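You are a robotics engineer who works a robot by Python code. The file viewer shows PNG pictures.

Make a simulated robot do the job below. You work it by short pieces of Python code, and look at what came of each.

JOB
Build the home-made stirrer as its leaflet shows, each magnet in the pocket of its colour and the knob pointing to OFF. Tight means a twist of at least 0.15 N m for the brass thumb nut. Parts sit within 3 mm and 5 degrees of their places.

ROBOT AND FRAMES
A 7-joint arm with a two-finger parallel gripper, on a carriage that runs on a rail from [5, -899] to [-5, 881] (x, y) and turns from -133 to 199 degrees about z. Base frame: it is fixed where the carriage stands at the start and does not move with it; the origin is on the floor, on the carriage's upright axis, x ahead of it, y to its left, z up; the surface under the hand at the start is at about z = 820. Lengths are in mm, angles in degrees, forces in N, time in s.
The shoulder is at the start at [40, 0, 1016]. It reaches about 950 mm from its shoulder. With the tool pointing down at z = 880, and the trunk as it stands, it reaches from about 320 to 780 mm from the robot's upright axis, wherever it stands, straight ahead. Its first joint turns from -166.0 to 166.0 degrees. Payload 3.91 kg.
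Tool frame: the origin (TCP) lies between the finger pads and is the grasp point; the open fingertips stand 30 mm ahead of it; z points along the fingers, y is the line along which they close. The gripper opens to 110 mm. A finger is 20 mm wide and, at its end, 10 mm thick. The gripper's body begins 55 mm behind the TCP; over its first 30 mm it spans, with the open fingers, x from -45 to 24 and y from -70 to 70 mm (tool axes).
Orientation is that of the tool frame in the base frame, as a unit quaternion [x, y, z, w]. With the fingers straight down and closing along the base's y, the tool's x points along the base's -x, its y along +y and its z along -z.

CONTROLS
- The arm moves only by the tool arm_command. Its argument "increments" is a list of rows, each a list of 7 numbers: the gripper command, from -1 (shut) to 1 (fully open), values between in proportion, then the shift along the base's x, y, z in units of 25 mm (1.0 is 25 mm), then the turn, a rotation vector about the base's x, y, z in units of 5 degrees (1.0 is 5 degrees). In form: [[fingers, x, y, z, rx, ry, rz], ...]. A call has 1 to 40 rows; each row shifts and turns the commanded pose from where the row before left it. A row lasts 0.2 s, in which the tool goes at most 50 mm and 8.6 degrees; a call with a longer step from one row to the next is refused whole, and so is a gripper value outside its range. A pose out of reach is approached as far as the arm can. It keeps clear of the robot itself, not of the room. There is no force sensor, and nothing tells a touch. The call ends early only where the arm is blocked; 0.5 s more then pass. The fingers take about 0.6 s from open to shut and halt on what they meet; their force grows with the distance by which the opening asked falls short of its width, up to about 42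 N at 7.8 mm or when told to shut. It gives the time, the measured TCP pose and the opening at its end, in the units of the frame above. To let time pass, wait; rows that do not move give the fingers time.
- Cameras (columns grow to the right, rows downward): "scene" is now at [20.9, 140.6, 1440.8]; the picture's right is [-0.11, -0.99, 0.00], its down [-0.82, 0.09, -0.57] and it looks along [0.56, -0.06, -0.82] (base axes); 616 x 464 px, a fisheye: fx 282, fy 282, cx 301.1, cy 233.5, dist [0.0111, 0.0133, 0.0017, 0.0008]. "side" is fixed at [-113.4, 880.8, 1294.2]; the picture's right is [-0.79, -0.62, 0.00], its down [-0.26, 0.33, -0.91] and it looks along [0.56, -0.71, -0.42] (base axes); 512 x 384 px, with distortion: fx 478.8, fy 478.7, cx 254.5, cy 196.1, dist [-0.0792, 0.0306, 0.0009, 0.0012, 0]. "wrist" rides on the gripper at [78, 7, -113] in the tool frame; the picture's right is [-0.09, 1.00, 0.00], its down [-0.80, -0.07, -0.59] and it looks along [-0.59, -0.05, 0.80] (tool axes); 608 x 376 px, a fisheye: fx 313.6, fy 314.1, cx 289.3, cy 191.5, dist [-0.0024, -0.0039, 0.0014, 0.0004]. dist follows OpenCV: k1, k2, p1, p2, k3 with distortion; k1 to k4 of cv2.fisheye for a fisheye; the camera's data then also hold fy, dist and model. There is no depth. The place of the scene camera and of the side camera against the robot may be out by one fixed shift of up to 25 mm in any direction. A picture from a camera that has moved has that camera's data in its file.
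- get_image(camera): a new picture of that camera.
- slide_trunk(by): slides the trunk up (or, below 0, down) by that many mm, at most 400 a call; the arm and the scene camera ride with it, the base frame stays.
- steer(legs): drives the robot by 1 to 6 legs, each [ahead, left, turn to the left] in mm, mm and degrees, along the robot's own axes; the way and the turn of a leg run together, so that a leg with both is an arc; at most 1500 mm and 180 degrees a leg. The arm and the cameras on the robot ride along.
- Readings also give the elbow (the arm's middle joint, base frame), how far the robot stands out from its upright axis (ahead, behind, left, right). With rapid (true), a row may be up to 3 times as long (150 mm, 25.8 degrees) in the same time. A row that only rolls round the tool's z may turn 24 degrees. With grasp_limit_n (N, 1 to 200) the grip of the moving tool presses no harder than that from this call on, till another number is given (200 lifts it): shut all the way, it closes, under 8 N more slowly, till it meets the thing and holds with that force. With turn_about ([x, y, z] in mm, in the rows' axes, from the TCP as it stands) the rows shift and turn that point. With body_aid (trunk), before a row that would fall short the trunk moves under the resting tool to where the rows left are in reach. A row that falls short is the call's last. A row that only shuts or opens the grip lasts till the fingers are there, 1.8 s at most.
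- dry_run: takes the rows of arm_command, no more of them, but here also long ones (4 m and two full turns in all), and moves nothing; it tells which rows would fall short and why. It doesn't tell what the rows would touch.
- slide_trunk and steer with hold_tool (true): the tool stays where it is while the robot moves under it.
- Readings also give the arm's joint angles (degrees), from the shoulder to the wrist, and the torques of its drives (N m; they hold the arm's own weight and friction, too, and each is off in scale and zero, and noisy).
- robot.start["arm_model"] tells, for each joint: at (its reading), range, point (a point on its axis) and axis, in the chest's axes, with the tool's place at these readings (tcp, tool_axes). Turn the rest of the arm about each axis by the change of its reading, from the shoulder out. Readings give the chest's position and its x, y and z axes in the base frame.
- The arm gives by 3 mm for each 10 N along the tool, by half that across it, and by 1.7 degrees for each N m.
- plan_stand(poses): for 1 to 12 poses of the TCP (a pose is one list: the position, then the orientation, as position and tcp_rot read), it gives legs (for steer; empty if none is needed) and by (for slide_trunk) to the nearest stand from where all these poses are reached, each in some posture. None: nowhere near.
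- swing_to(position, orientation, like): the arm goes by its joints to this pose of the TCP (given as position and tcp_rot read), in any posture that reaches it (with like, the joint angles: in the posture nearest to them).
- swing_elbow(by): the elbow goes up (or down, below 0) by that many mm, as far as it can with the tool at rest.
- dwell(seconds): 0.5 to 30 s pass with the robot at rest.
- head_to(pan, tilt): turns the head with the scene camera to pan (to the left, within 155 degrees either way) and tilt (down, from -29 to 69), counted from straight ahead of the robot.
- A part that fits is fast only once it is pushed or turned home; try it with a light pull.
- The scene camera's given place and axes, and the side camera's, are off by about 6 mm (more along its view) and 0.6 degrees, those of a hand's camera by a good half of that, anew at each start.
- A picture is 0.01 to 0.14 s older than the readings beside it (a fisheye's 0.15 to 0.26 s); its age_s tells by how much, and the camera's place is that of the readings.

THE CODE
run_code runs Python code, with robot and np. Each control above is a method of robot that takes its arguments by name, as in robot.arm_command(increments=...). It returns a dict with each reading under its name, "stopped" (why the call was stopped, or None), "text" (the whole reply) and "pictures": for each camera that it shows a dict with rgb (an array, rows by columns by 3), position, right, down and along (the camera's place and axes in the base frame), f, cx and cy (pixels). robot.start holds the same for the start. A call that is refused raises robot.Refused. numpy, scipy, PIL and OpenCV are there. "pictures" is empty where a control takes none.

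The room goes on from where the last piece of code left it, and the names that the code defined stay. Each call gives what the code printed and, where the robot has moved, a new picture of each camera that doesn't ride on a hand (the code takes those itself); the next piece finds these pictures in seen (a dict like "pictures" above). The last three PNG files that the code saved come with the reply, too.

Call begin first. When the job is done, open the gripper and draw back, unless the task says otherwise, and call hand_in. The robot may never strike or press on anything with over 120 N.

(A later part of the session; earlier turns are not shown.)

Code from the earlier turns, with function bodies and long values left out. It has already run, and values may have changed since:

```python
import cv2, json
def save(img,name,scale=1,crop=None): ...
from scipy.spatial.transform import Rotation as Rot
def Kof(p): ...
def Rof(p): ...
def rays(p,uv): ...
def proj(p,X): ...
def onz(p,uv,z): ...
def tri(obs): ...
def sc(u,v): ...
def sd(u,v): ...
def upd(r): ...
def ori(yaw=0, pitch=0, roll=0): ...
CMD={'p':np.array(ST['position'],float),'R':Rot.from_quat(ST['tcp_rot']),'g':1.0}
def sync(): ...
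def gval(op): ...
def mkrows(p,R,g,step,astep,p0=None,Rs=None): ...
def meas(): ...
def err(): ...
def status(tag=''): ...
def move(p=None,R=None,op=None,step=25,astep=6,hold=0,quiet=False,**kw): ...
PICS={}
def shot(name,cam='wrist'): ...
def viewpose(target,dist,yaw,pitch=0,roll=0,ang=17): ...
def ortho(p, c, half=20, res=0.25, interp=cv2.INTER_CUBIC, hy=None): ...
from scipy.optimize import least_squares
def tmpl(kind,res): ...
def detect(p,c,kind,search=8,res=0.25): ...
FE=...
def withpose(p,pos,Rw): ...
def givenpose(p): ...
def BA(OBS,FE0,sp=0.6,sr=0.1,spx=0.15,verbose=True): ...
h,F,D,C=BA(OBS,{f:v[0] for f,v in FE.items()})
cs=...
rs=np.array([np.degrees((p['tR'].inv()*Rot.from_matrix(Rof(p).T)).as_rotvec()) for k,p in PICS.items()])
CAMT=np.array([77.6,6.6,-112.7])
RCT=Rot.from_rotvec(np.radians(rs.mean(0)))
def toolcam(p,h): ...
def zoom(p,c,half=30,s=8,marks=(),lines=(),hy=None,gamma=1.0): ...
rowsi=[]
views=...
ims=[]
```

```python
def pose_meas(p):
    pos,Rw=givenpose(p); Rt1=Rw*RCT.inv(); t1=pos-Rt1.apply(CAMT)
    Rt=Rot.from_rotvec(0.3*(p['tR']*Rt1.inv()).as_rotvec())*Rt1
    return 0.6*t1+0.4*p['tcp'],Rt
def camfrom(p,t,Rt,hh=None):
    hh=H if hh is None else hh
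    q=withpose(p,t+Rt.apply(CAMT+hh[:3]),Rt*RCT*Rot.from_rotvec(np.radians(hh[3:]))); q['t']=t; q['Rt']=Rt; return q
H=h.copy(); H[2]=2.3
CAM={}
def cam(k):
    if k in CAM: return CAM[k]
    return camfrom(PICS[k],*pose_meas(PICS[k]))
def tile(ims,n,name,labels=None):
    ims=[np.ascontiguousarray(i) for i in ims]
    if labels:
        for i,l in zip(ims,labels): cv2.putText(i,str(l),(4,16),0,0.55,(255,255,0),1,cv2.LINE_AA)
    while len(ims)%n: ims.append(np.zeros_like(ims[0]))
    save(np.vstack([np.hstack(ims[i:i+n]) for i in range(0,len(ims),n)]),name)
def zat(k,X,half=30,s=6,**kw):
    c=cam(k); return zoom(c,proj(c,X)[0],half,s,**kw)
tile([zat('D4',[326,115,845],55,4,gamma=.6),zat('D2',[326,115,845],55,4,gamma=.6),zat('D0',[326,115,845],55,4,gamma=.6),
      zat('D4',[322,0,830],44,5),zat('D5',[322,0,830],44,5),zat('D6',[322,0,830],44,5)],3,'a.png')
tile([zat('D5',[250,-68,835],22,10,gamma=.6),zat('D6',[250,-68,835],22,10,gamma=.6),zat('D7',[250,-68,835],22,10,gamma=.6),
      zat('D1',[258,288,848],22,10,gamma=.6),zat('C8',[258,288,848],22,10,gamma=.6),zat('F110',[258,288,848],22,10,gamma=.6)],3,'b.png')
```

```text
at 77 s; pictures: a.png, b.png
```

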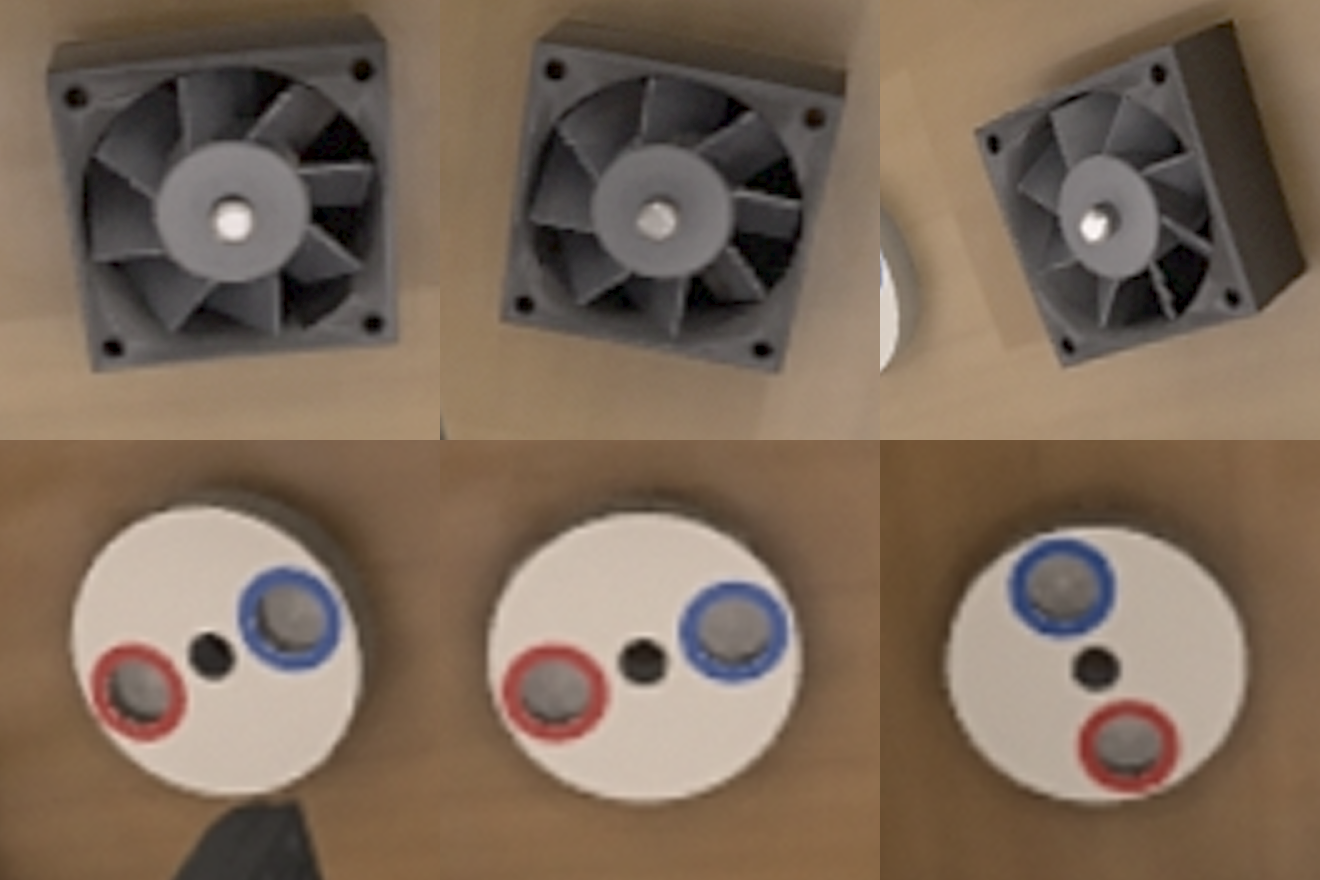

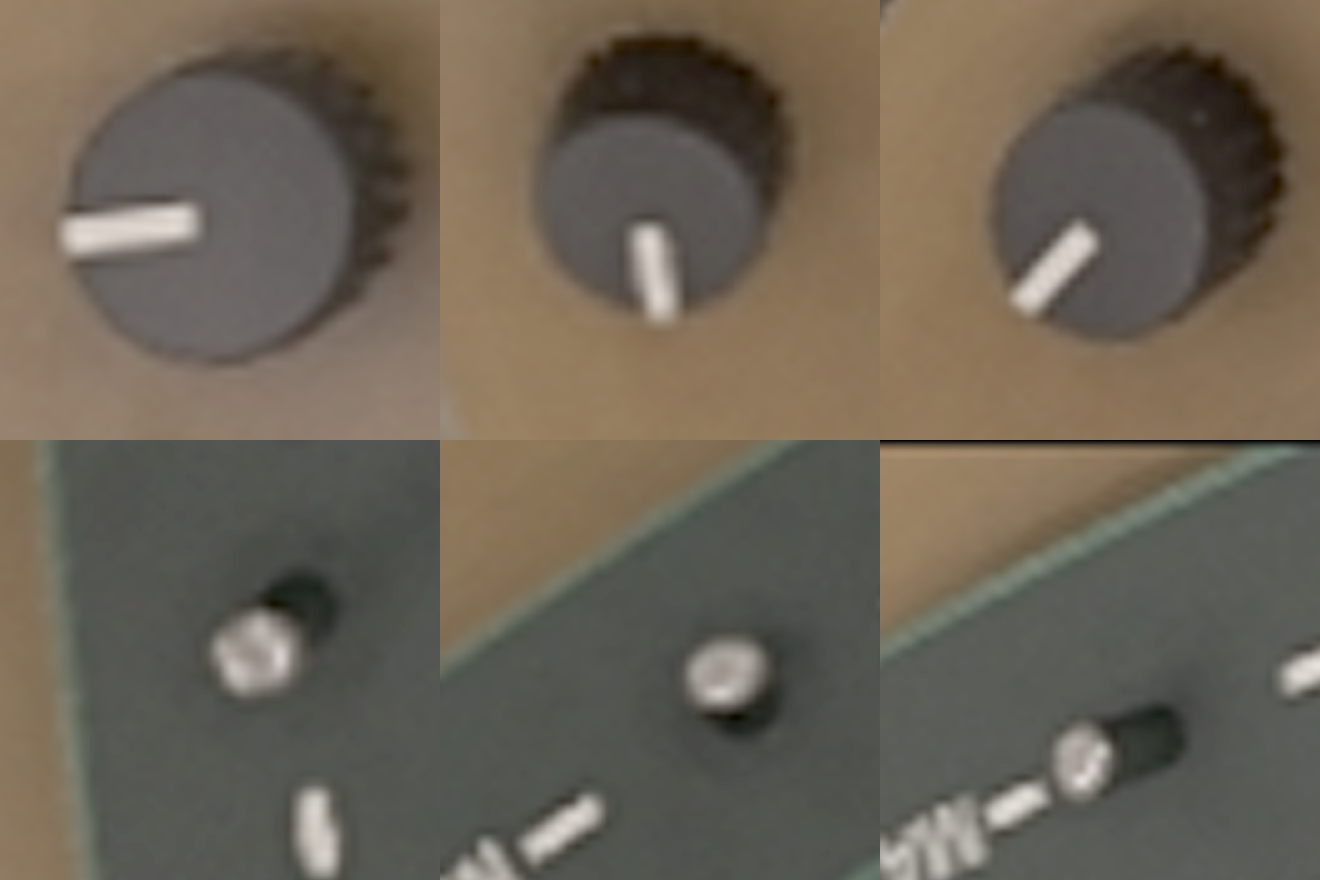

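```python
from scipy.ndimage import map_coordinates, gaussian_filter1d
def chan(p,kind):
    a=p['rgb'].astype(np.float32)
    if kind=='lum': return a.mean(2)
    if kind=='log': return 60*np.log(a.mean(2)+8)
    if kind=='R': return a[...,0]
    if kind=='G': return a[...,1]
    if kind=='B': return a[...,2]
    if kind=='B-R': return a[...,2]-a[...,0]
    if kind=='R-G': return a[...,0]-a[...,1]
    if kind=='R-B': return a[...,0]-a[...,2]
def samp(ch,c,P):
    uv=proj(c,P.reshape(-1,3)); ok=(uv[:,0]>1)&(uv[:,0]<ch.shape[1]-2)&(uv[:,1]>1)&(uv[:,1]<ch.shape[0]-2)
    v=map_coordinates(ch,[uv[:,1],uv[:,0]],order=1,mode='nearest')
    return v.reshape(P.shape[:-1]),ok.reshape(P.shape[:-1]).all(-1)
def edges(c,ch,P,N,search,pol,ds=0.1,sm=0.35,thr=3):
    s=np.arange(-search-1,search+1+1e-6,ds)
    v,ok=samp(ch,c,P[:,None,:]+s[None,:,None]*N[:,None,:])
    g=gaussian_filter1d(v,sm/ds,axis=1,order=1)/ds
    g=np.abs(g) if pol==0 else g*pol
    g[:,np.abs(s)>search]=-1e9
    i=g.argmax(1); gm=g[np.arange(len(g)),i]
    ok&=(gm>thr)&(np.abs(s[i])<search-ds)
    return P+s[i][:,None]*N,ok,gm
def fitcircle(c,ctr,r,pol,kind='lum',search=2.5,arc=None,fixr=False,n=72,thr=3,iters=3):
    # pol=+1: brighter outside
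    ch=chan(c,kind); ctr=np.array(ctr,float).copy()
    a=np.linspace(0,2*np.pi,n,endpoint=False) if arc is None else np.radians(np.concatenate([np.linspace(a0,a1,max(4,int(n*(a1-a0)/360))) for a0,a1 in arc]))
    N=np.c_[np.cos(a),np.sin(a),0*a]
    for it in range(iters):
        E,ok,gm=edges(c,ch,ctr+r*N,N,search if it==0 else min(search,1.2),pol,thr=thr)
        if ok.sum()<8: return None
        E=E[ok]
        f=lambda x: np.hypot(E[:,0]-x[0],E[:,1]-x[1])-(r if fixr else x[2])
        s=least_squares(f,[ctr[0],ctr[1],r],loss='cauchy',f_scale=0.2)
        ctr[:2]=s.x[:2]
        if not fixr: r=s.x[2]
    e=f(s.x); inl=np.abs(e)<0.4
    return dict(c=ctr,r=r,q=inl.sum()/len(a),rms=np.sqrt(np.mean(e[inl]**2)) if inl.any() else 9,uv=proj(c,ctr)[0],E=E)
def circ(ctr,r,n=48):
    a=np.linspace(0,2*np.pi,n); return np.array(ctr,float)+r*np.c_[np.cos(a),np.sin(a),0*a]
def uvz(k,X,u,v,half,s):  # pixel in a zat() tile -> picture pixel
    c=proj(cam(k),X)[0]; return np.array([c[0]-half+u/s,c[1]-half+v/s])
for nm,o in {'fhA':[('D4',75,97),('D2',523-440,303),('D0',993-880,143)],'fhB':[('D4',362,70),('D2',554-440,69),('D0',1158-880,73)],'fhC':[('D4',373,323),('D2',814-440,118),('D0',1232-880,297)],'fhD':[('D4',113,346),('D2',762-440,349),('D0',1068-880,345)],'fpin':[('D4',233,221),('D2',656-440,219),('D0',1094-880,224)],'fhub':[('D4',233,211),('D2',662-440,209),('D0',1109-880,216)]}.items():
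    print(nm,tri([(cam(k),uvz(k,[326,115,845],u,v,55,4)) for k,u,v in o]))
print(tri([(cam(k),uvz(k,[322,0,830],u,v,44,5)) for k,u,v in [('D4',211,656-440),('D5',642-440,661-440),('D6',1096-880,668-440)]]))
print(tri([(cam(k),uvz(k,[250,-68,835],u,v,22,10)) for k,u,v in [('D5',212,217),('D6',647-440,213),('D7',1101-880,221)]]))
print(tri([(cam(k),uvz(k,[258,288,848],u,v,22,10)) for k,u,v in [('D1',256,653-440),('C8',727-440,675-440),('F110',1083-880,761-440)]]))
for nm,o in {'sp1':[('D2',456,24),('D3',989-608,112),('D7',1119-608,53)],'sp2':[('D2',358,129),('D3',851-608,70),('D6',382,35),('D7',1005-608,62)],'sp3':[('D2',313,185),('D3',772-608,61),('D7',930-608,81),('D4',249,208)],'sp4':[('D3',688-608,112),('D7',858-608,156)],
 'blue':[('D2',469,42),('D3',972-608,134),('D7',1103-608,70)],'red':[('D2',161,94),('D4',276,12),('D5',1015-608,27),('D0',50,18)]}.items():
    print(nm,tri([(cam(k),(u,v)) for k,u,v in o]))
```

```text
fhA (array([301.21,  91.25, 844.57]), [array([-0.3,  0.8]), array([-0.1, -0.2]), array([-0. , -0.5])])
fhB (array([299.96, 141.16, 844.67]), [array([-0.5,  0.9]), array([-0.3, -0.5]), array([ 0. , -0.4])])
fhC (array([349.9 , 142.33, 844.36]), [array([-0.6,  0.9]), array([-0.4, -0.7]), array([ 0. , -0.3])])
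fhD (array([351.12,  92.52, 844.4 ]), [array([-0.5,  1. ]), array([-0.3, -0.6]), array([ 0.1, -0.4])])
fpin (array([325.34, 116.91, 849.27]), [array([-0.4,  0.8]), array([-0.2, -0.4]), array([ 0.1, -0.4])])
fhub (array([325.58, 117.15, 843.87]), [array([-0.4,  1. ]), array([-0.3, -0.3]), array([ 0.1, -0.5])])
(array([321.6 ,  -2.36, 828.81]), [array([-0.3,  0.2]), array([ 0.8, -0.9]), array([0.7, 0.4])])
(array([249.48, -68.02, 834.79]), [array([ 0.7, -0.4]), array([0.9, 0.6]), array([-0.4, -0.5])])
(array([265.52, 292.44, 859.08]), [array([ 1.7, -0.2]), array([-0.1, -0.7]), array([-0.5, -0.6])])
sp1 (array([460.49, 221.62, 863.83]), [array([ 0.1, -0.6]), array([-1.2,  0.3]), array([ 0.5, -0.3])])
sp2 (array([412.02, 106.49, 871.76]), [array([-13.6,  16.8]), array([-22.7,  -4.1]), array([ 17.4, -60.5]), array([-16.4,   4.3])])
sp3 (array([401.99,  61.7 , 864.56]), [array([ 0.5, -0.4]), array([-0.5, -0.2]), array([ 0.6, -0.8]), array([-1. ,  0.4])])
sp4 (array([428.25, -33.  , 865.22]), [array([-0.5,  0.7]), array([ 0.2, -0.8])])
blue (array([496.28, 215.6 , 830.24]), [array([-0.3, -0.8]), array([-0.9,  0.2]), array([0.4, 0.2])])
red (array([258.33,  98.65, 830.93]), [array([ 0.8, -0.8]), array([-0.4,  0.7]), array([ 0.1, -0.4]), array([-0.8, -0.5])])
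at 77 s; pictures: none, as the robot has not moved
```

```python
CF={'fhA':([301.2,91.3,844.5],2.2,1,'log'),'fhB':([300,141.2,844.5],2.2,1,'log'),'fhC':([349.9,142.3,844.5],2.2,1,'log'),'fhD':([351.1,92.5,844.5],2.2,1,'log'),
'fhub':([325.6,117.1,844],13,-1,'log'),'disc':([321.6,-2.4,829],25,-1,'B'),'dhole':([321.6,-2.4,829],3.7,1,'lum'),
'sp1':([460.5,221.6,864.5],6,-1,'B'),'sp2':([420,120,864.5],6,-1,'B'),'sp3':([402,61.7,864.5],6,-1,'B'),'sp4':([428.3,-33,864.5],6,-1,'B'),
'blue':([496.3,215.6,830.5],6,-1,'B'),'red':([258.3,98.6,830.5],6,-1,'R-G'),'knob':([249.5,-68,835],11,-1,'B-R')}
print(tri([(cam(k),(u,v)) for k,u,v in [('D2',358,129),('D3',851-608,70),('D7',1005-608,62)]]))
for f in F: FE[f]=(F[f]-[0,0,1],FE[f][1])
FE['nA']=([552,521,831.5],'nut')
names=['V0']+['C%d'%i for i in range(9)]+['F110']+['D%d'%i for i in range(8)]
OBS=[]; RAD={}
for k in names:
    c=cam(k); s=k+': '
    for f,(X,kind) in FE.items():
        d=detect(c,np.array(X,float),kind,search=5)
        if d is not None and d[1]>{'orange':.9,'hole':.92,'pc':.75,'nut':.93}[kind]: OBS.append((k,f,d[0])); s+='%s %s|'%(f,np.round(d[2][:2]-X[:2],1))
    for f,(X,r,pol,kind) in CF.items():
        uv=proj(c,X)[0]
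        if not(8<uv[0]<600 and 5<uv[1]<225) or np.linalg.norm(c['position']-X)>360: continue
        d=fitcircle(c,X,r,pol,kind,search=2.2)
        if d is not None and d['q']>0.75 and abs(d['r']-r)<1.2:
            OBS.append((k,f,d['uv'])); RAD.setdefault(f,[]).append(round(d['r'],2)); s+='%s %s|'%(f,np.round(d['c'][:2]-X[:2],1))
    print(s)
print(RAD)
```

```text
(array([419.12, 120.21, 864.95]), [array([-0.1, -0.6]), array([-0.9,  0.4]), array([ 0.4, -0.2])])
V0: orange [0.4 0. ]|h1 [0.4 1.1]|h2 [0.4 0.5]|h3 [0.1 1.1]|pc [0.2 0.8]|nB [0.7 0.2]|fhA [0.7 1.1]|fhB [0.9 1.2]|fhC [0.8 1.2]|fhD [0.8 0.9]|fhub [0.9 0.6]|sp1 [-0.6  0.5]|sp2 [-0.6  0.7]|red [ 0.2 -0.9]|
C0: orange [ 0.3 -0.3]|h1 [0.4 0.2]|h2 [ 0.3 -0. ]|h3 [0.2 0.3]|nB [ 0.6 -0.3]|fhB [1.1 1.4]|fhC [0.3 1. ]|
C1: orange [0.9 0.2]|h1 [0.9 2.4]|h2 [1.  1.4]|h3 [-0.2  2.4]|h4 [-0.   1.3]|sp1 [0.6 0.5]|sp2 [0.7 0.2]|
C2: h1 [0.8 2.2]|h2 [0.6 1.4]|h3 [-0.1  2.3]|h4 [-0.3  1.6]|pc [0.1 1.9]|nB [1.2 0.8]|
C3: orange [-0.6  0.2]|h1 [-0.1  1.5]|h2 [-0.2  0.8]|h4 [-0.8  0.9]|pc [-0.5  1.1]|nB [0.1 0.5]|nA [1.1 1.6]|
C4: orange [ 1.3 -0.6]|h2 [2.  0.5]|h3 [1.  1.6]|h4 [0.8 0.7]|nB [ 2.7 -0.5]|
C5: orange [ 0.1 -1.9]|h2 [ 0.4 -0.6]|nB [ 1.5 -1.3]|nA [2.2 0.9]|
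C6: orange [-0.8 -0.8]|h2 [-0.5 -0. ]|h4 [-1.1 -0. ]|nB [ 0.3 -0.6]|
C7: orange [-0.7 -0.5]|h2 [-0.6 -0.1]|h4 [-1.1  0. ]|nB [ 0.  -0.4]|sp1 [-1.  -0.3]|
C8: orange [-0.3 -0.2]|h1 [0.1 1.2]|h2 [0.  0.6]|pc [-0.2  1. ]|nA [1.3 1.2]|fhA [0.3 0.5]|fhB [0.3 0.4]|fhC [0.1 0.5]|fhub [ 0.2 -0.1]|red [-1.3 -1.7]|
F110: orange [ 0.8 -1.1]|h1 [ 0.6 -0.3]|h2 [ 0.8 -0.6]|h3 [ 0.3 -0.4]|h4 [ 0.5 -0.5]|
D0: orange [ 0.2 -0.7]|h1 [0.3 1. ]|h2 [0.3 0.3]|h3 [-0.4  1. ]|pc [-0.1  0.7]|nB [ 1.1 -0.3]|fhA [ 0.5 -0.4]|fhB [ 0.5 -0.3]|fhC [ 0.3 -0.1]|fhD [ 0.4 -0.5]|fhub [ 0.6 -0.8]|sp1 [-0.5 -0.6]|sp2 [-0.3 -0.9]|sp3 [ 0.4 -1.5]|red [-0.3 -2.9]|
D1: orange [-1.5 -0.6]|nB [-0.8 -0.6]|
D2: fhA [ 0.5 -0.4]|fhB [ 0.3 -0.7]|fhC [ 0.5 -0.4]|fhD [ 0.2 -0.6]|fhub [ 0.3 -0.8]|dhole [-0.1 -0.7]|sp1 [-0.4 -0.8]|sp2 [-0.8 -0.7]|sp3 [-0.2 -1.1]|blue [ 0.5 -0.6]|red [-1.2 -1.7]|
D3: h2 [0.3 1.8]|nB [1.  1.1]|nA [1.7 2.6]|sp1 [-0.5  0.3]|sp2 [-0.6  0.5]|sp3 [-0.  0.]|sp4 [-0.3 -0.8]|blue [0.4 0.8]|
D4: orange [-0.7  1.1]|h2 [-0.3  2.3]|h4 [-1.1  2.1]|fhA [-0.5  0.3]|fhB [-0.6  0.4]|fhC [-0.7  0.5]|fhD [-0.5  0.4]|fhub [-0.4  0.1]|disc [-0.2  0.5]|dhole [-0.2  0.4]|sp3 [-0.8  0.5]|red [-0.9  0.1]|
D5: orange [0.4 1. ]|nB [1.8 2. ]|fhA [ 0.5 -0.6]|fhB [ 0.3 -0.4]|fhC [ 0.3 -0.3]|fhub [ 0.5 -0.6]|dhole [ 0.9 -0.6]|sp3 [ 0.9 -0.2]|red [0.1 0.1]|
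D6: disc [-0.6  0.5]|dhole [-0.6  0.4]|sp3 [-1.2  0.2]|
D7: nB [1.7 0.3]|disc [ 0.9 -0.5]|dhole [ 1.  -0.6]|sp1 [-0.3 -0.5]|sp2 [-0.2 -0.1]|sp3 [ 0.4 -0.7]|sp4 [ 0.2 -1.5]|blue [1.1 0.5]|
{'fhA': [np.float64(1.73), np.float64(1.75), np.float64(1.9), np.float64(1.82), np.float64(1.85), np.float64(1.74)], 'fhB': [np.float64(1.73), np.float64(1.52), np.float64(1.86), np.float64(1.91), np.float64(1.87), np.float64(1.88), np.float64(1.69)], 'fhC': [np.float64(1.63), np.float64(1.43), np.float64(1.77), np.float64(1.56), np.float64(1.92), np.float64(1.64), np.float64(1.52)], 'fhD': [np.float64(1.48), np.float64(1.65), np.float64(1.57), np.float64(1.67)], 'fhub': [np.float64(13.97), np.float64(14.08), np.float64(13.97), np.float64(13.98), np.float64(13.84), np.float64(14.08)], 'sp1': [np.float64(6.96), np.float64(6.99), np.float64(6.81), np.float64(6.92), np.float64(6.78), np.float64(6.79), np.float64(6.95)], 'sp2': [np.float64(6.82), np.float64(6.85), np.float64(6.8), np.float64(6.82), np.float64(6.78), np.float64(6.77)], 'red': [np.float64(5.82), np.float64(5.8), np.float64(5.91), np.float64(5.89), np.float64(6.0), np.float64(5.96)], 'sp3': [np.float64(6.87), np.float64(6.75), np.float64(6.76), np.float64(7.01), np.float64(6.83), np.float64(6.71), np.float64(6.75)], 'dhole': [np.float64(3.86), np.float64(4.15), np.float64(4.05), np.float64(4.08), np.float64(4.12)], 'blue': [np.float64(5.85), np.float64(5.83), np.float64(5.86)], 'sp4': [np.float64(6.82), np.float64(6.97)], 'disc': [np.float64(26.07), np.float64(26.05), np.float64(26.1)]}
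at 77 s; pictures: none, as the robot has not moved
```

```python
def BA2(OBS,FE0,h0,sp=0.5,sr=0.06,spx=0.12,hz=(2.0,1.0)):
    ks=sorted({o[0] for o in OBS}); fs=sorted({o[1] for o in OBS})
    PM={k:pose_meas(PICS[k]) for k in ks}
    idx={k:[fs.index(o[1]) for o in OBS if o[0]==k] for k in ks}; UV={k:np.array([o[2] for o in OBS if o[0]==k]) for k in ks}
    def unpack(x): return x[:6],x[6:6+3*len(fs)].reshape(-1,3),x[6+3*len(fs):].reshape(-1,6)
    def cams(x):
        h,F,D=unpack(x)
        return {k:camfrom(PICS[k],PM[k][0]+d[:3],Rot.from_rotvec(np.radians(d[3:]))*PM[k][1],h) for k,d in zip(ks,D)}
    def res(x):
        h,F,D=unpack(x); C=cams(x)
        r=[((proj(C[k],F[idx[k]])-UV[k])/spx).ravel() for k in ks]
        r+= [(D[:,:3]/sp).ravel(),(D[:,3:]/sr).ravel(),h[:2]/5,[(h[2]-hz[0])/hz[1]],h[3:]/0.7,((F-np.array([FE0[f] for f in fs]))/20).ravel()]
        return np.concatenate(r)
    x0=np.r_[h0,np.array([FE0[f] for f in fs],float).ravel(),np.zeros(6*len(ks))]
    s=least_squares(res,x0,loss='soft_l1',f_scale=2,max_nfev=25)
    h,F,D=unpack(s.x); sd_=np.sqrt(np.diag(np.linalg.inv(s.jac.T@s.jac)))
    print('h',h,'sd',sd_[:6],'px rms',np.sqrt(np.mean(s.fun[:2*len(OBS)]**2))*spx)
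    for i,f in enumerate(fs): print(f,F[i],sd_[6+3*i:9+3*i])
    for k,d in zip(ks,D): print(k,d)
    return h,dict(zip(fs,F)),cams(s.x)
FE0={f:v[0] for f,v in FE.items()}; FE0.update({f:v[0] for f,v in CF.items()})
h2,F2,C2=BA2(OBS,FE0,H)
```

```text
h [-2.38  1.68  1.67 -0.5  -0.39 -0.12] sd [0.23 0.22 0.66 0.04 0.04 0.05] px rms 0.06423495229763072
blue [494.85 215.76 833.39] [0.4  0.26 0.87]
dhole [321.5   -1.99 829.94] [0.31 0.34 0.77]
disc [321.47  -1.78 830.29] [0.32 0.38 0.86]
fhA [301.24  91.49 844.62] [0.24 0.25 0.72]
fhB [300.04 141.49 844.66] [0.21 0.22 0.71]
fhC [349.91 142.66 844.61] [0.21 0.21 0.71]
fhD [351.07  92.67 844.86] [0.25 0.26 0.73]
fhub [325.67 117.09 844.47] [0.23 0.23 0.71]
h1 [399.31 515.4  838.09] [0.29 0.34 0.74]
h2 [391.06 411.41 838.37] [0.21 0.21 0.71]
h3 [295.43 523.54 838.19] [0.27 0.34 0.75]
h4 [287.34 419.59 838.37] [0.21 0.22 0.71]
nA [552.55 521.55 833.26] [0.48 0.48 0.83]
nB [491.17 334.46 833.52] [0.25 0.22 0.72]
orange [354.95 294.36 833.88] [0.17 0.16 0.7 ]
pc [343.32 467.61 838.55] [0.24 0.37 0.82]
red [257.69  98.69 833.23] [0.25 0.26 0.73]
sp1 [459.36 221.68 865.4 ] [0.23 0.21 0.71]
sp2 [418.53 120.54 865.84] [0.25 0.24 0.72]
sp3 [401.26  61.91 865.68] [0.28 0.28 0.72]
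sp4 [427.17 -33.36 865.62] [0.44 0.54 0.9 ]
C0 [-0.22  0.01  1.08 -0.01  0.   -0.  ]
C1 [-0.13 -0.32 -0.57 -0.03 -0.01 -0.12]
C2 [-0.18 -0.05 -0.19 -0.01 -0.    0.05]
C3 [ 0.13  0.24  0.13 -0.02  0.    0.02]
C4 [ 0.19  0.04 -0.23 -0.    0.01  0.04]
C5 [ 0.06  0.12 -0.93  0.01  0.01 -0.04]
C6 [-0.   -0.35 -0.06 -0.01  0.01 -0.02]
C7 [-0.24  0.21  0.08  0.01  0.02 -0.01]
C8 [ 0.06 -0.07 -0.14  0.02 -0.02  0.05]
D0 [ 0.25  0.26 -0.16  0.03 -0.01 -0.02]
D1 [ 0.78 -0.03  0.47  0.   -0.02  0.04]
D2 [-0.47  0.35 -0.28 -0.05 -0.01  0.09]
D3 [-0.09 -0.38 -0.14 -0.03  0.    0.02]
D4 [ 0.83 -0.4   0.04 -0.03 -0.02 -0.03]
D5 [ 0.06  0.52 -0.92  0.04  0.03 -0.05]
D6 [ 0.18 -0.41  0.34 -0.02 -0.    0.01]
D7 [-0.48  0.22  0.04  0.    0.04  0.01]
F110 [-0.27  0.38  0.93  0.05  0.01 -0.05]
V0 [-0.21 -0.37  0.65 -0.02 -0.   -0.01]
at 77 s; pictures: none, as the robot has not moved
```

```python
H=h2.copy(); CAM.update(C2); W=dict(F2)
def Rz(a): a=np.radians(a); return np.array([[np.cos(a),-np.sin(a),0],[np.sin(a),np.cos(a),0],[0,0,1]])
BASE=dict(c=W['orange'].copy(),yaw=1.3)
def bp(x,y,z=0,B=None):
    B=BASE if B is None else B
    return B['c']+Rz(B['yaw'])@np.array([x,y,z],float)
def cyl(c,X,r,hh,col=(0,255,0)): return [(proj(c,circ(X,r)),col),(proj(c,circ(np.array(X)+[0,0,hh],r)),col)]
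ims=[];lab=[]
for k in['D0','D1','F110','C4']:
    c=cam(k)
    for sx,sy in[(1,1),(1,-1),(-1,1),(-1,-1)]:
        X=bp(25*sx,25*sy); ims.append(zoom(c,proj(c,X+[0,0,5])[0],12,12,lines=cyl(c,X,1.6,10),gamma=.7)); lab.append('%s %d %d'%(k,sx,sy))
tile(ims,4,'a.png',lab)
ims=[];lab=[]
for k in['D0','D1','F110','C8']:
    c=cam(k)
    for sx,sy in[(1,1),(1,-1),(-1,1),(-1,-1)]:
        X=bp(52*sx,52*sy); ims.append(zoom(c,proj(c,X+[0,0,30])[0],30,5,lines=cyl(c,X,2.6,60 if sx*sy<0 else 50),gamma=.7)); lab.append('%s %d %d'%(k,sx,sy))
tile(ims,4,'b.png',lab)
```

```text
at 77 s; pictures: a.png, b.png
```

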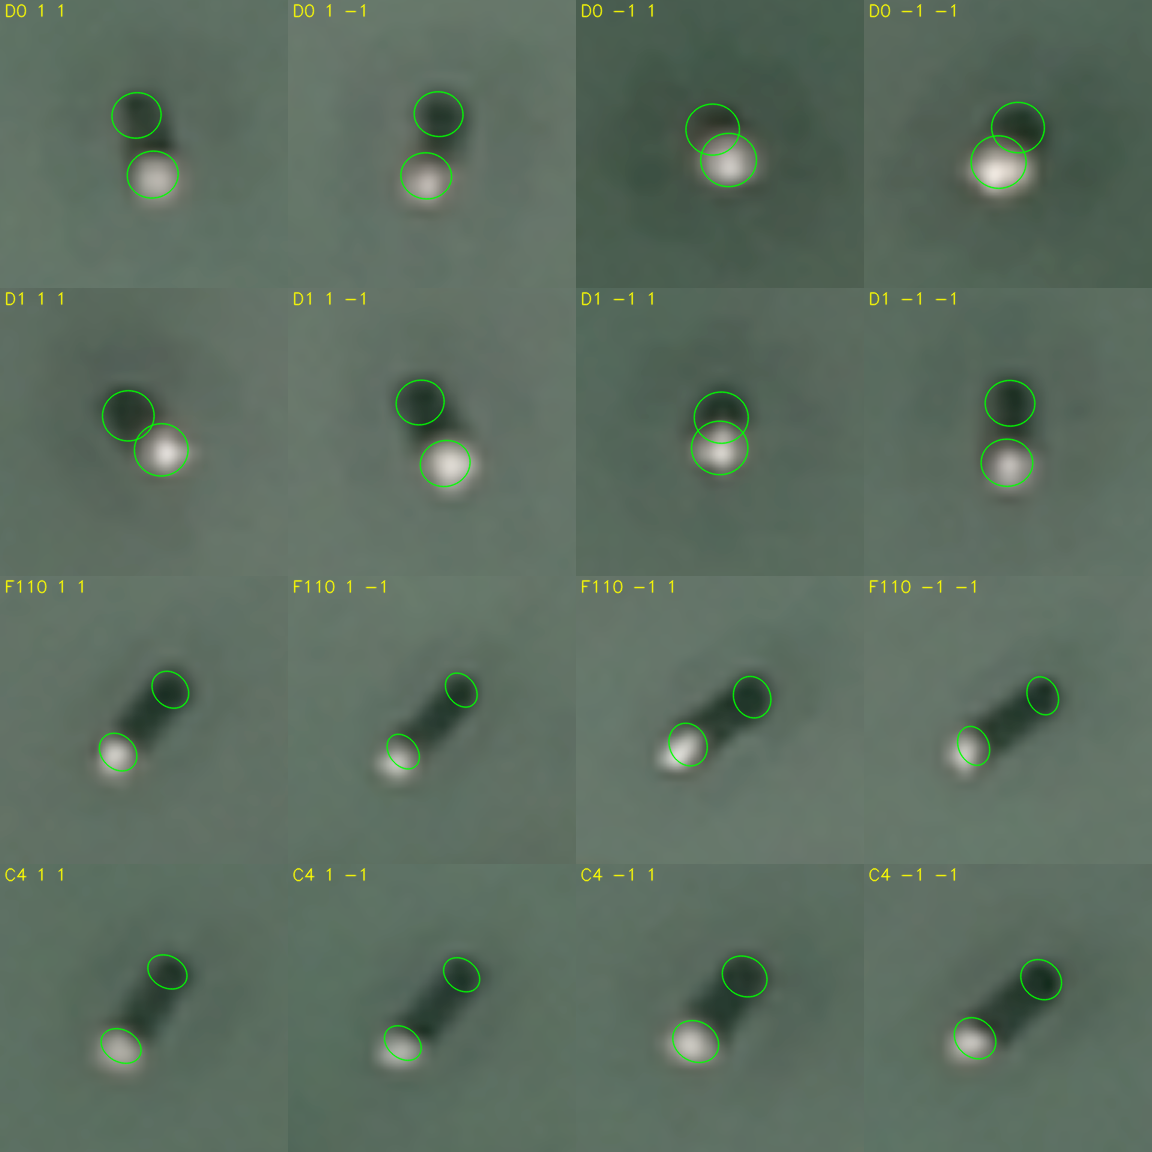

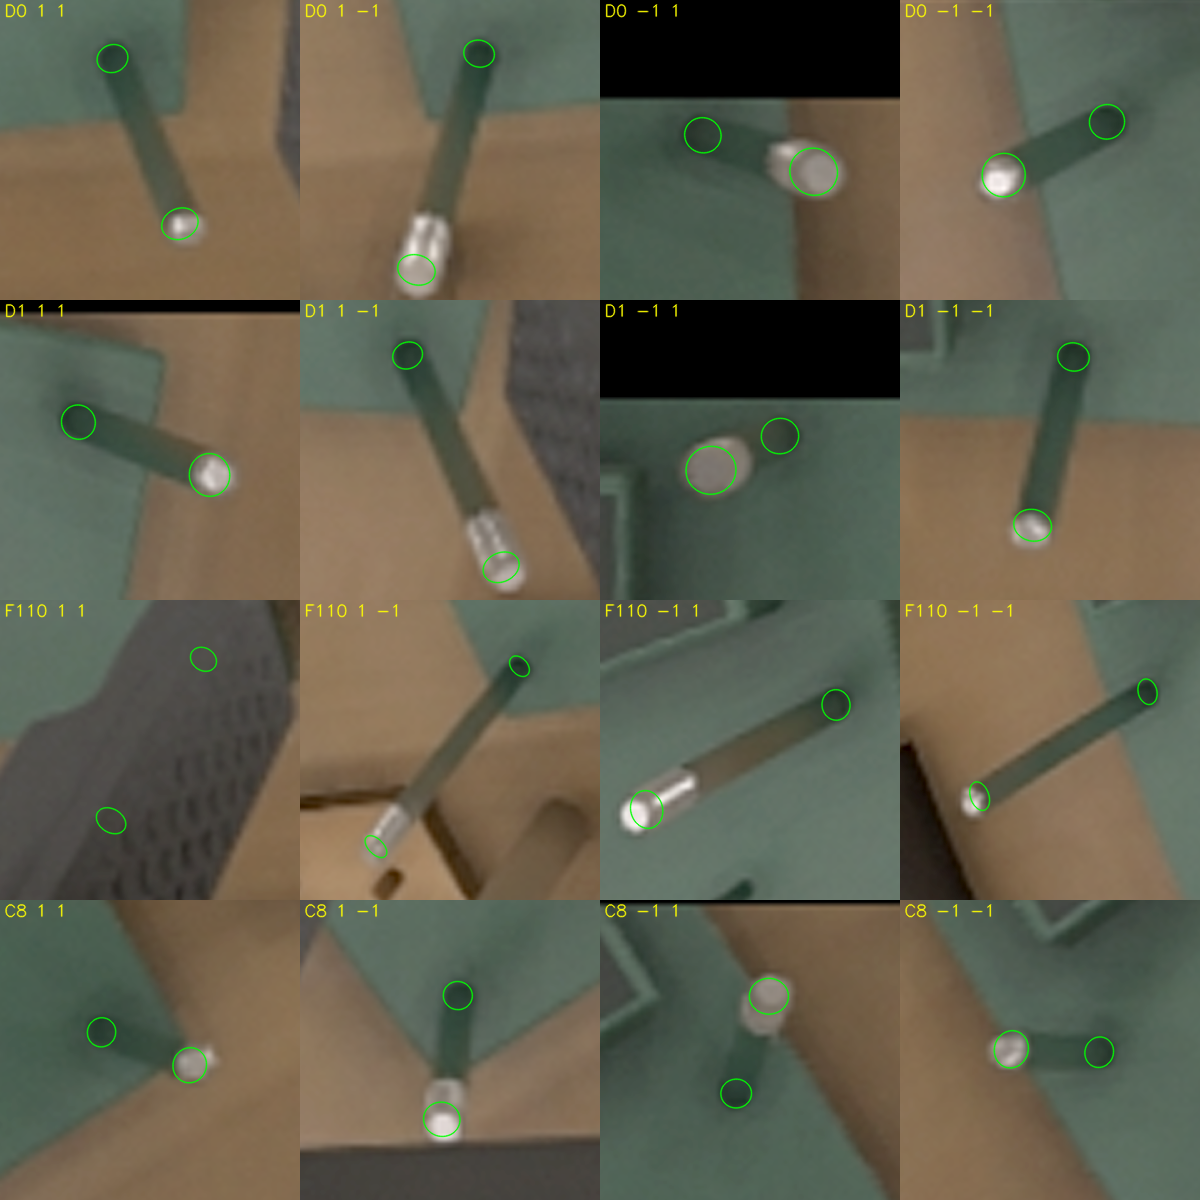

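```python
def gripmask(p):
    # True where the gripper hides the view
    tc=camfrom(p,np.zeros(3),Rot.identity()); m=np.zeros(p['rgb'].shape[:2],np.uint8); o=p['op']/2
    for s in(-1,1):
        for (z0,z1,t0,t1) in[(31,8,11,12),(12,-60,15,19)]:
            P=[[x,s*y,z] for x in(-11,11) for z,t in((z0,t0),(z1,t1)) for y in(o-1.2,o+t)]
            cv2.fillConvexPoly(m,cv2.convexHull(proj(tc,P).astype(np.int32)),1)
    cv2.fillPoly(m,[np.array([[0,375],[60,260],[78,230],[290,223],[500,206],[520,235],[607,375]])],1)
    return cv2.dilate(m,np.ones((3,3),np.uint8))>0
def vis(c,P,mask):
    uv=np.round(proj(c,P)).astype(int); ok=(uv[:,0]>2)&(uv[:,0]<605)&(uv[:,1]>2)&(uv[:,1]<373)
    ok[ok]=~mask[uv[ok,1],uv[ok,0]]; return ok
def seg(a,b,nrm,ds=2.0):
    a=np.array(a,float);b=np.array(b,float); n=max(2,int(np.linalg.norm(b-a)/ds)); P=a+np.linspace(0,1,n)[:,None]*(b-a)
    return P,np.tile(np.array(nrm,float),(n,1))
def ring(ctr,r,n=36):
    a=np.linspace(0,2*np.pi,n,endpoint=False); N=np.c_[np.cos(a),np.sin(a),0*a]; return np.array(ctr,float)+r*N,N
Rb=Rz(BASE['yaw'])
for k in names:
    c=cam(k); m=gripmask(PICS[k]); ch=chan(c,'R'); s=k+' '
    for nm,(P,N) in {'rear':seg([63,-58,0],[63,58,0],[1,0,0]),'left':seg([-100,64,0],[58,64,0],[0,1,0]),'right':seg([-100,-64,0],[58,-64,0],[0,-1,0]),'front':seg([-112,-58,0],[-112,58,0],[-1,0,0])}.items():
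        Pw=BASE['c']+P@Rb.T; Nw=N@Rb.T
        ok=vis(c,Pw,m)&(((c['position']-Pw)*Nw).sum(1)<0)
        if ok.sum()<15: continue
        E,o2,gm=edges(c,ch,Pw[ok],Nw[ok],3.5,1)
        if o2.sum()<12: continue
        L=(E[o2]-BASE['c'])@Rb; d=L@N[0]; t=L@np.cross([0,0,1],N[0])
        f=least_squares(lambda x:d-x[0]-x[1]*t,[np.median(d),0],loss='cauchy',f_scale=0.15)
        s+='%s %.2f %.2fdeg n%d| '%(nm,f.x[0],-np.degrees(f.x[1]),o2.sum())
    d1=fitcircle(c,BASE['c'],15.3,-1,'R',search=1.5); d2=fitcircle(c,BASE['c'],13,1,'R',search=1.5); d3=fitcircle(c,BASE['c'],4,-1,'R',search=1.5)
    if d1 and d2 and d3: s+='ring %.2f %.2f %.2f'%(d1['r'],d2['r'],d3['r'])
    print(s)
im=PICS['F50']['rgb'].copy(); im[gripmask(PICS['F50'])]//=2; im2=PICS['D4']['rgb'].copy(); im2[gripmask(PICS['D4']),0]=150
save(np.vstack([im,im2]),'a.png',1.5)
```

```text
V0 rear 64.49 0.11deg n54| left 66.10 -0.78deg n41| right 64.64 0.25deg n64| ring 15.22 12.35 4.03
C0 rear 64.36 0.24deg n55| right 64.37 0.20deg n65| ring 15.24 12.33 4.06
C1 rear 64.44 0.34deg n57| left 66.24 -0.44deg n54| right 64.50 0.58deg n29| ring 15.24 12.41 4.06
C2 rear 64.49 0.23deg n35| left 65.97 -0.12deg n70| front 113.96 -0.14deg n19| 
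C3 rear 64.76 -0.13deg n33| left 66.52 -0.13deg n77| right 65.57 0.12deg n23| front 113.68 0.07deg n57| ring 15.24 12.35 4.08
C4 rear 63.07 -0.07deg n57| right 63.68 0.25deg n46| ring 15.32 12.30 4.10
C5 rear 64.57 0.29deg n56| right 63.88 0.17deg n52| front 111.53 0.05deg n58| ring 15.32 12.37 4.14
C6 rear 64.82 0.33deg n56| right 63.92 -0.08deg n76| front 115.13 -0.11deg n28| ring 15.31 12.27 4.02
C7 rear 65.22 0.31deg n50| right 64.41 0.02deg n67| front 114.78 0.25deg n56| ring 15.33 12.29 4.12
C8 rear 64.68 0.25deg n58| left 66.48 0.24deg n61| right 64.83 0.40deg n55| front 113.43 -0.00deg n36| ring 15.25 12.39 4.13
F110 rear 64.20 0.17deg n28| right 63.38 0.24deg n76| front 109.93 0.25deg n25| ring 15.27 12.31 4.12
D0 rear 64.20 0.25deg n54| left 65.60 -0.59deg n51| right 64.47 0.18deg n63| ring 15.19 12.45 4.10
D1 rear 64.41 0.17deg n47| right 64.05 0.15deg n76| front 113.68 0.01deg n52| ring 15.17 12.42 4.07
D2 
D3 rear 64.82 0.39deg n57| left 64.28 -0.58deg n22| 
D4 rear 63.59 0.75deg n35| left 63.14 0.19deg n77| ring 15.23 12.35 4.06
D5 rear 63.48 0.70deg n57| left 62.15 -0.03deg n66| ring 15.51 12.11 4.16
D6 
D7
at 77 s; pictures: a.png
```

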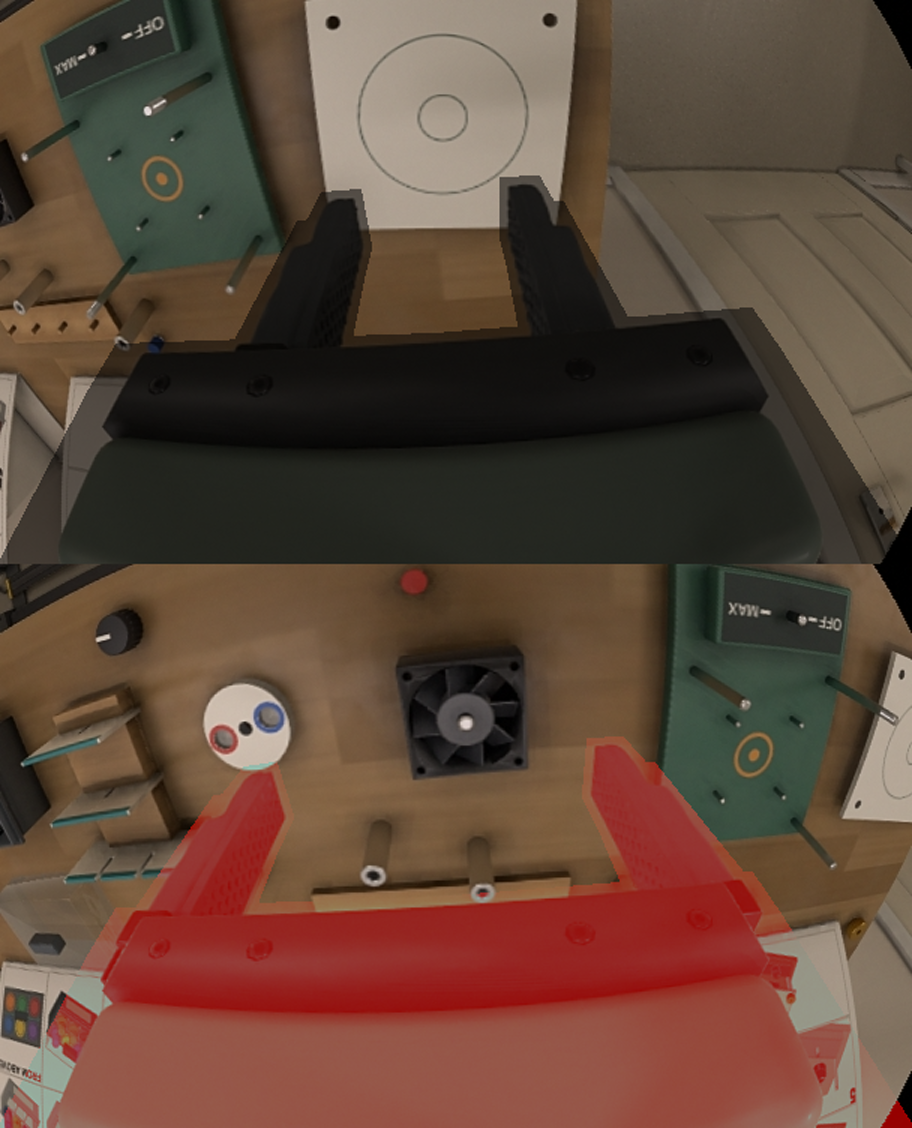

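```python
ZT=820.0
def inrect(P,c,yaw,x0,x1,y0,y1):
    L=(P-np.array(c))@Rz(yaw); return (L[:,0]>x0)&(L[:,0]<x1)&(L[:,1]>y0)&(L[:,1]<y1)
FACES={'base':lambda:(BASE['c'],BASE['yaw'],-117,68,-68,68),
       'plate':lambda:(W['pc'],-4.45,-67,67,-67,67),
       'panel':lambda:(bp(0,0,14),BASE['yaw'],-112,-68,-50,50)}
def depthpts(c,uv):
    P=onz(c,uv,ZT); good=(P[:,0]>215)&(P[:,0]<535)&(P[:,1]<540)&(rays(c,uv)[:,2]<-0.35); lab=np.zeros(len(P),int)
    fs=sorted([(k,f()) for k,f in FACES.items()],key=lambda a:a[1][0][2])
    for k,f in fs:
        Q=onz(c,uv,f[0][2]); m=inrect(Q,*f); P[m]=Q[m]; good|=m; lab[m]=1 if k in('base','panel','fan','top') else 2
    return P,good,lab
def bandp(p):
    g=np.log(p['rgb'].astype(np.float32)[...,:2].mean(2)+12)
    return cv2.GaussianBlur(g,(0,0),0.9)-cv2.GaussianBlur(g,(0,0),2.5)
def hullmask(c,pts,grow=7):
    m=np.zeros((376,608),np.uint8); cv2.fillConvexPoly(m,cv2.convexHull(proj(c,pts).astype(np.int32)),1)
    return cv2.dilate(m,np.ones((2*grow+1,2*grow+1),np.uint8))>0
def grow(m,n): return cv2.dilate(m.astype(np.uint8),np.ones((2*n+1,2*n+1),np.uint8))>0
def locate(k,refs,held=None,gone=(),only=None,sp=0.5,sr=0.06,show=None,verbose=True):
    # held: points in the tool frame whose hull hides the view; gone: lists of world points of things that have moved
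    p=PICS[k]; t0,R0_=pose_meas(p); c0=camfrom(p,t0,R0_); B=bandp(p); mk=grow(gripmask(p),4)
    if held is not None: mk|=hullmask(camfrom(p,np.zeros(3),Rot.identity()),held)
    for g in gone: mk|=hullmask(c0,g)
    Ps=[];Vs=[]
    for rk in ([refs] if isinstance(refs,str) else refs):
        rc=cam(rk); A=bandp(rc); mr=grow(gripmask(PICS[rk]),4)
        if PICS[rk].get('held') is not None: mr|=hullmask(camfrom(PICS[rk],np.zeros(3),Rot.identity()),PICS[rk]['held'])
        for g in gone: mr|=hullmask(rc,g)
        gy,gx=np.gradient(A); gm=np.hypot(gx,gy); gm[mr]=0; gm[:4]=0; gm[:,:4]=0; gm[:,-4:]=0
        v,u=np.nonzero(gm>0.012); P,good,lab=depthpts(rc,np.c_[u,v])
        if only=='base': good&=lab==1
        good&=vis(c0,P,mk)
        Ps.append(P[good]); Vs.append(A[v,u][good])
    P=np.vstack(Ps); V=np.concatenate(Vs)
    def mkc(x): return camfrom(p,t0+x[:3],Rot.from_rotvec(np.radians(x[3:6]))*R0_)
    n_eff=max(1,len(P)/600.)
    def res(x):
        uv=proj(mkc(x),P); e=(map_coordinates(B,[uv[:,1],uv[:,0]],order=1,mode='nearest')-x[6]*V)/0.015
        e=np.sign(e)*np.sqrt(np.log1p(e*e))/np.sqrt(n_eff)
        return np.r_[e,x[:3]/sp,x[3:6]/sr,(x[6]-1)/0.03]
    s=least_squares(res,np.r_[np.zeros(6),1],diff_step=None,x_scale=[1,1,1,.2,.2,.2,.2],max_nfev=30)
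    c=mkc(s.x); uv=proj(c,P); vv=map_coordinates(B,[uv[:,1],uv[:,0]],order=1,mode='nearest'); cc=np.corrcoef(vv,V)[0,1]
    if verbose: print('locate',k,'n',len(P),'corr %.3f'%cc,'d',s.x[:6],'tcp',c['t'],'-cmd',c['t']-p.get('cmd',c['t']))
    if show:
        im=p['rgb'].copy(); q=uv.round().astype(int); bad=np.abs(vv-s.x[6]*V)>0.04; im[q[:,1],q[:,0]]=(0,255,0); im[q[bad,1],q[bad,0]]=(255,0,0); save(im[:250],show,2)
    CAM[k]=c; return c
_shot=shot
def shot(name,cam='wrist'):
    p=_shot(name,cam); p['cmd']=CMD['p'].copy(); p['cmdR']=CMD['R']; CAM.pop(name,None); return p
def anchor(k,feats,verbose=True):
    # locate picture k by known point features
    p=PICS[k]; t0,R0_=pose_meas(p); c0=camfrom(p,t0,R0_); m=gripmask(p); X=[];U=[];nm=[]
    for f in feats:
        if not vis(c0,circ(W[f],15 if f in('orange','pc') else 5,8),m).all(): continue
        if f in FE:
            d=detect(c0,W[f],FE[f][1],search=4)
            if d is None or d[1]<{'orange':.9,'hole':.92,'pc':.75,'nut':.93}[FE[f][1]]: continue
            uv=d[0]
        else:
            d=fitcircle(c0,W[f],np.mean(RAD.get(f,[CF[f][1]])),CF[f][2],CF[f][3],search=1.8)
            if d is None or d['q']<0.7: continue
            uv=d['uv']
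        X.append(W[f]);U.append(uv);nm.append(f)
    X=np.array(X);U=np.array(U)
    def mkc(x): return camfrom(p,t0+x[:3],Rot.from_rotvec(np.radians(x[3:6]))*R0_)
    wt=np.array([0.07 if f=='orange' else 0.2 for f in nm])[:,None]
    s=least_squares(lambda x:np.r_[((proj(mkc(x),X)-U)/wt).ravel(),x[:3]/0.5,x[3:]/0.06],np.zeros(6),loss='soft_l1',f_scale=2)
    c=mkc(s.x); CAM[k]=c
    if verbose: print('anchor',k,nm,'res',np.abs(proj(c,X)-U).max(1),'d',s.x,'tcp',c['t'],'-cmd',c['t']-p['cmd'])
    return c
move([355,200,980],ori(1.5),quiet=True)
move([355,293,888],ori(1.5),op=90,hold=3)
shot('R0'); anchor('R0',list(W))
for i,d in enumerate([(0.5,0,0),(0,0.5,0),(0,0,-3),(-0.5,0,0),(0,-0.5,0),(0,0,-10)]):
    move(CMD['p']+d,hold=2,quiet=True); shot('T%d'%i); anchor('T%d'%i,list(W)); locate('T%d'%i,'R0',show='a.png')
```

```text
t 80.4 pos [355.3, 292.2, 887.4] op 89.9 err [ 0.3 -0.8 -0.6] [-0.11 -0.    0.1 ] q [39.6, 20.4, 0.9, 123.0, -0.6, 36.5, -40.2] stopped None
anchor R0 ['fhB', 'fhC', 'fhD', 'fhub', 'h1', 'h2', 'h4', 'orange', 'pc', 'sp3'] res [0.1  0.12 0.31 0.05 0.13 0.04 0.04 0.02 0.06 0.07] d [ 1.3   0.84 -1.1  -0.04 -0.01 -0.04] tcp [356.19 292.79 887.9 ] -cmd [ 1.19 -0.21 -0.1 ]
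anchor T0 ['fhB', 'fhC', 'fhD', 'fhub', 'h1', 'h2', 'h4', 'orange', 'pc'] res [0.14 0.09 0.16 0.07 0.15 0.08 0.08 0.02 0.03] d [ 1.34  0.68 -0.91 -0.01 -0.02 -0.05] tcp [356.24 292.49 888.15] -cmd [ 0.74 -0.51  0.15]
locate T0 n 28658 corr 0.861 d [ 0.53  0.05 -0.15  0.11 -0.14  0.01] tcp [355.43 291.86 888.92] -cmd [-0.07 -1.14  0.92]
anchor T1 ['fhB', 'fhC', 'fhD', 'fhub', 'h1', 'h2', 'h4', 'orange', 'pc', 'sp3'] res [0.08 0.05 0.22 0.03 0.08 0.08 0.13 0.03 0.07 0.1 ] d [ 0.41  0.04 -0.13 -0.1  -0.03 -0.03] tcp [356.39 293.53 888.08] -cmd [0.89 0.03 0.08]
locate T1 n 28685 corr 0.977 d [ 0.3   0.   -0.05 -0.08 -0.12 -0.02] tcp [356.28 293.49 888.16] -cmd [ 0.78 -0.01  0.16]
anchor T2 ['fhB', 'fhC', 'fhD', 'fhub', 'h1', 'h2', 'h4', 'orange'] res [0.14 0.06 0.26 0.05 0.07 0.08 0.11 0.01] d [ 0.59 -0.42 -0.17 -0.01 -0.03 -0.02] tcp [356.53 293.45 885.02] -cmd [ 1.03 -0.05  0.02]
locate T2 n 28319 corr 0.915 d [ 0.37 -0.28 -0.13 -0.   -0.12 -0.  ] tcp [356.32 293.59 885.06] -cmd [0.82 0.09 0.06]
anchor T3 ['fhB', 'fhC', 'fhD', 'fhub', 'h1', 'h2', 'h4', 'orange', 'pc'] res [0.09 0.14 0.14 0.17 0.11 0.11 0.03 0.04 0.03] d [-1.45  0.3  -0.41 -0.05  0.01 -0.03] tcp [355.27 293.73 885.08] -cmd [0.27 0.23 0.08]
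locate T3 n 28428 corr 0.859 d [-0.76 -0.   -0.4   0.03  0.17 -0.  ] tcp [355.96 293.43 885.09] -cmd [ 0.96 -0.07  0.09]
anchor T4 ['fhB', 'fhC', 'fhD', 'fhub', 'h1', 'h2', 'h4', 'orange', 'pc'] res [0.05 0.13 0.05 0.12 0.09 0.09 0.05 0.02 0.05] d [-0.23  0.35 -0.52 -0.   -0.02 -0.07] tcp [355.16 292.56 885.12] -cmd [ 0.16 -0.44  0.12]
locate T4 n 28468 corr 0.929 d [-0.22  0.05 -0.4   0.06  0.02 -0.04] tcp [355.17 292.26 885.25] -cmd [ 0.17 -0.74  0.25]
anchor T5 ['fhB', 'fhC', 'fhD', 'fhub', 'h1', 'h2', 'h4', 'orange'] res [0.17 0.08 0.08 0.16 0.14 0.08 0.11 0.01] d [-0.18  0.33  0.25  0.01  0.02 -0.07] tcp [355.07 292.61 874.74] -cmd [ 0.07 -0.39 -0.26]
locate T5 n 25485 corr 0.706 d [-0.13  0.15  0.    0.12  0.06 -0.06] tcp [355.12 292.44 874.5 ] -cmd [ 0.12 -0.56 -0.5 ]
at 85 s; pictures: scene, side, a.png
```

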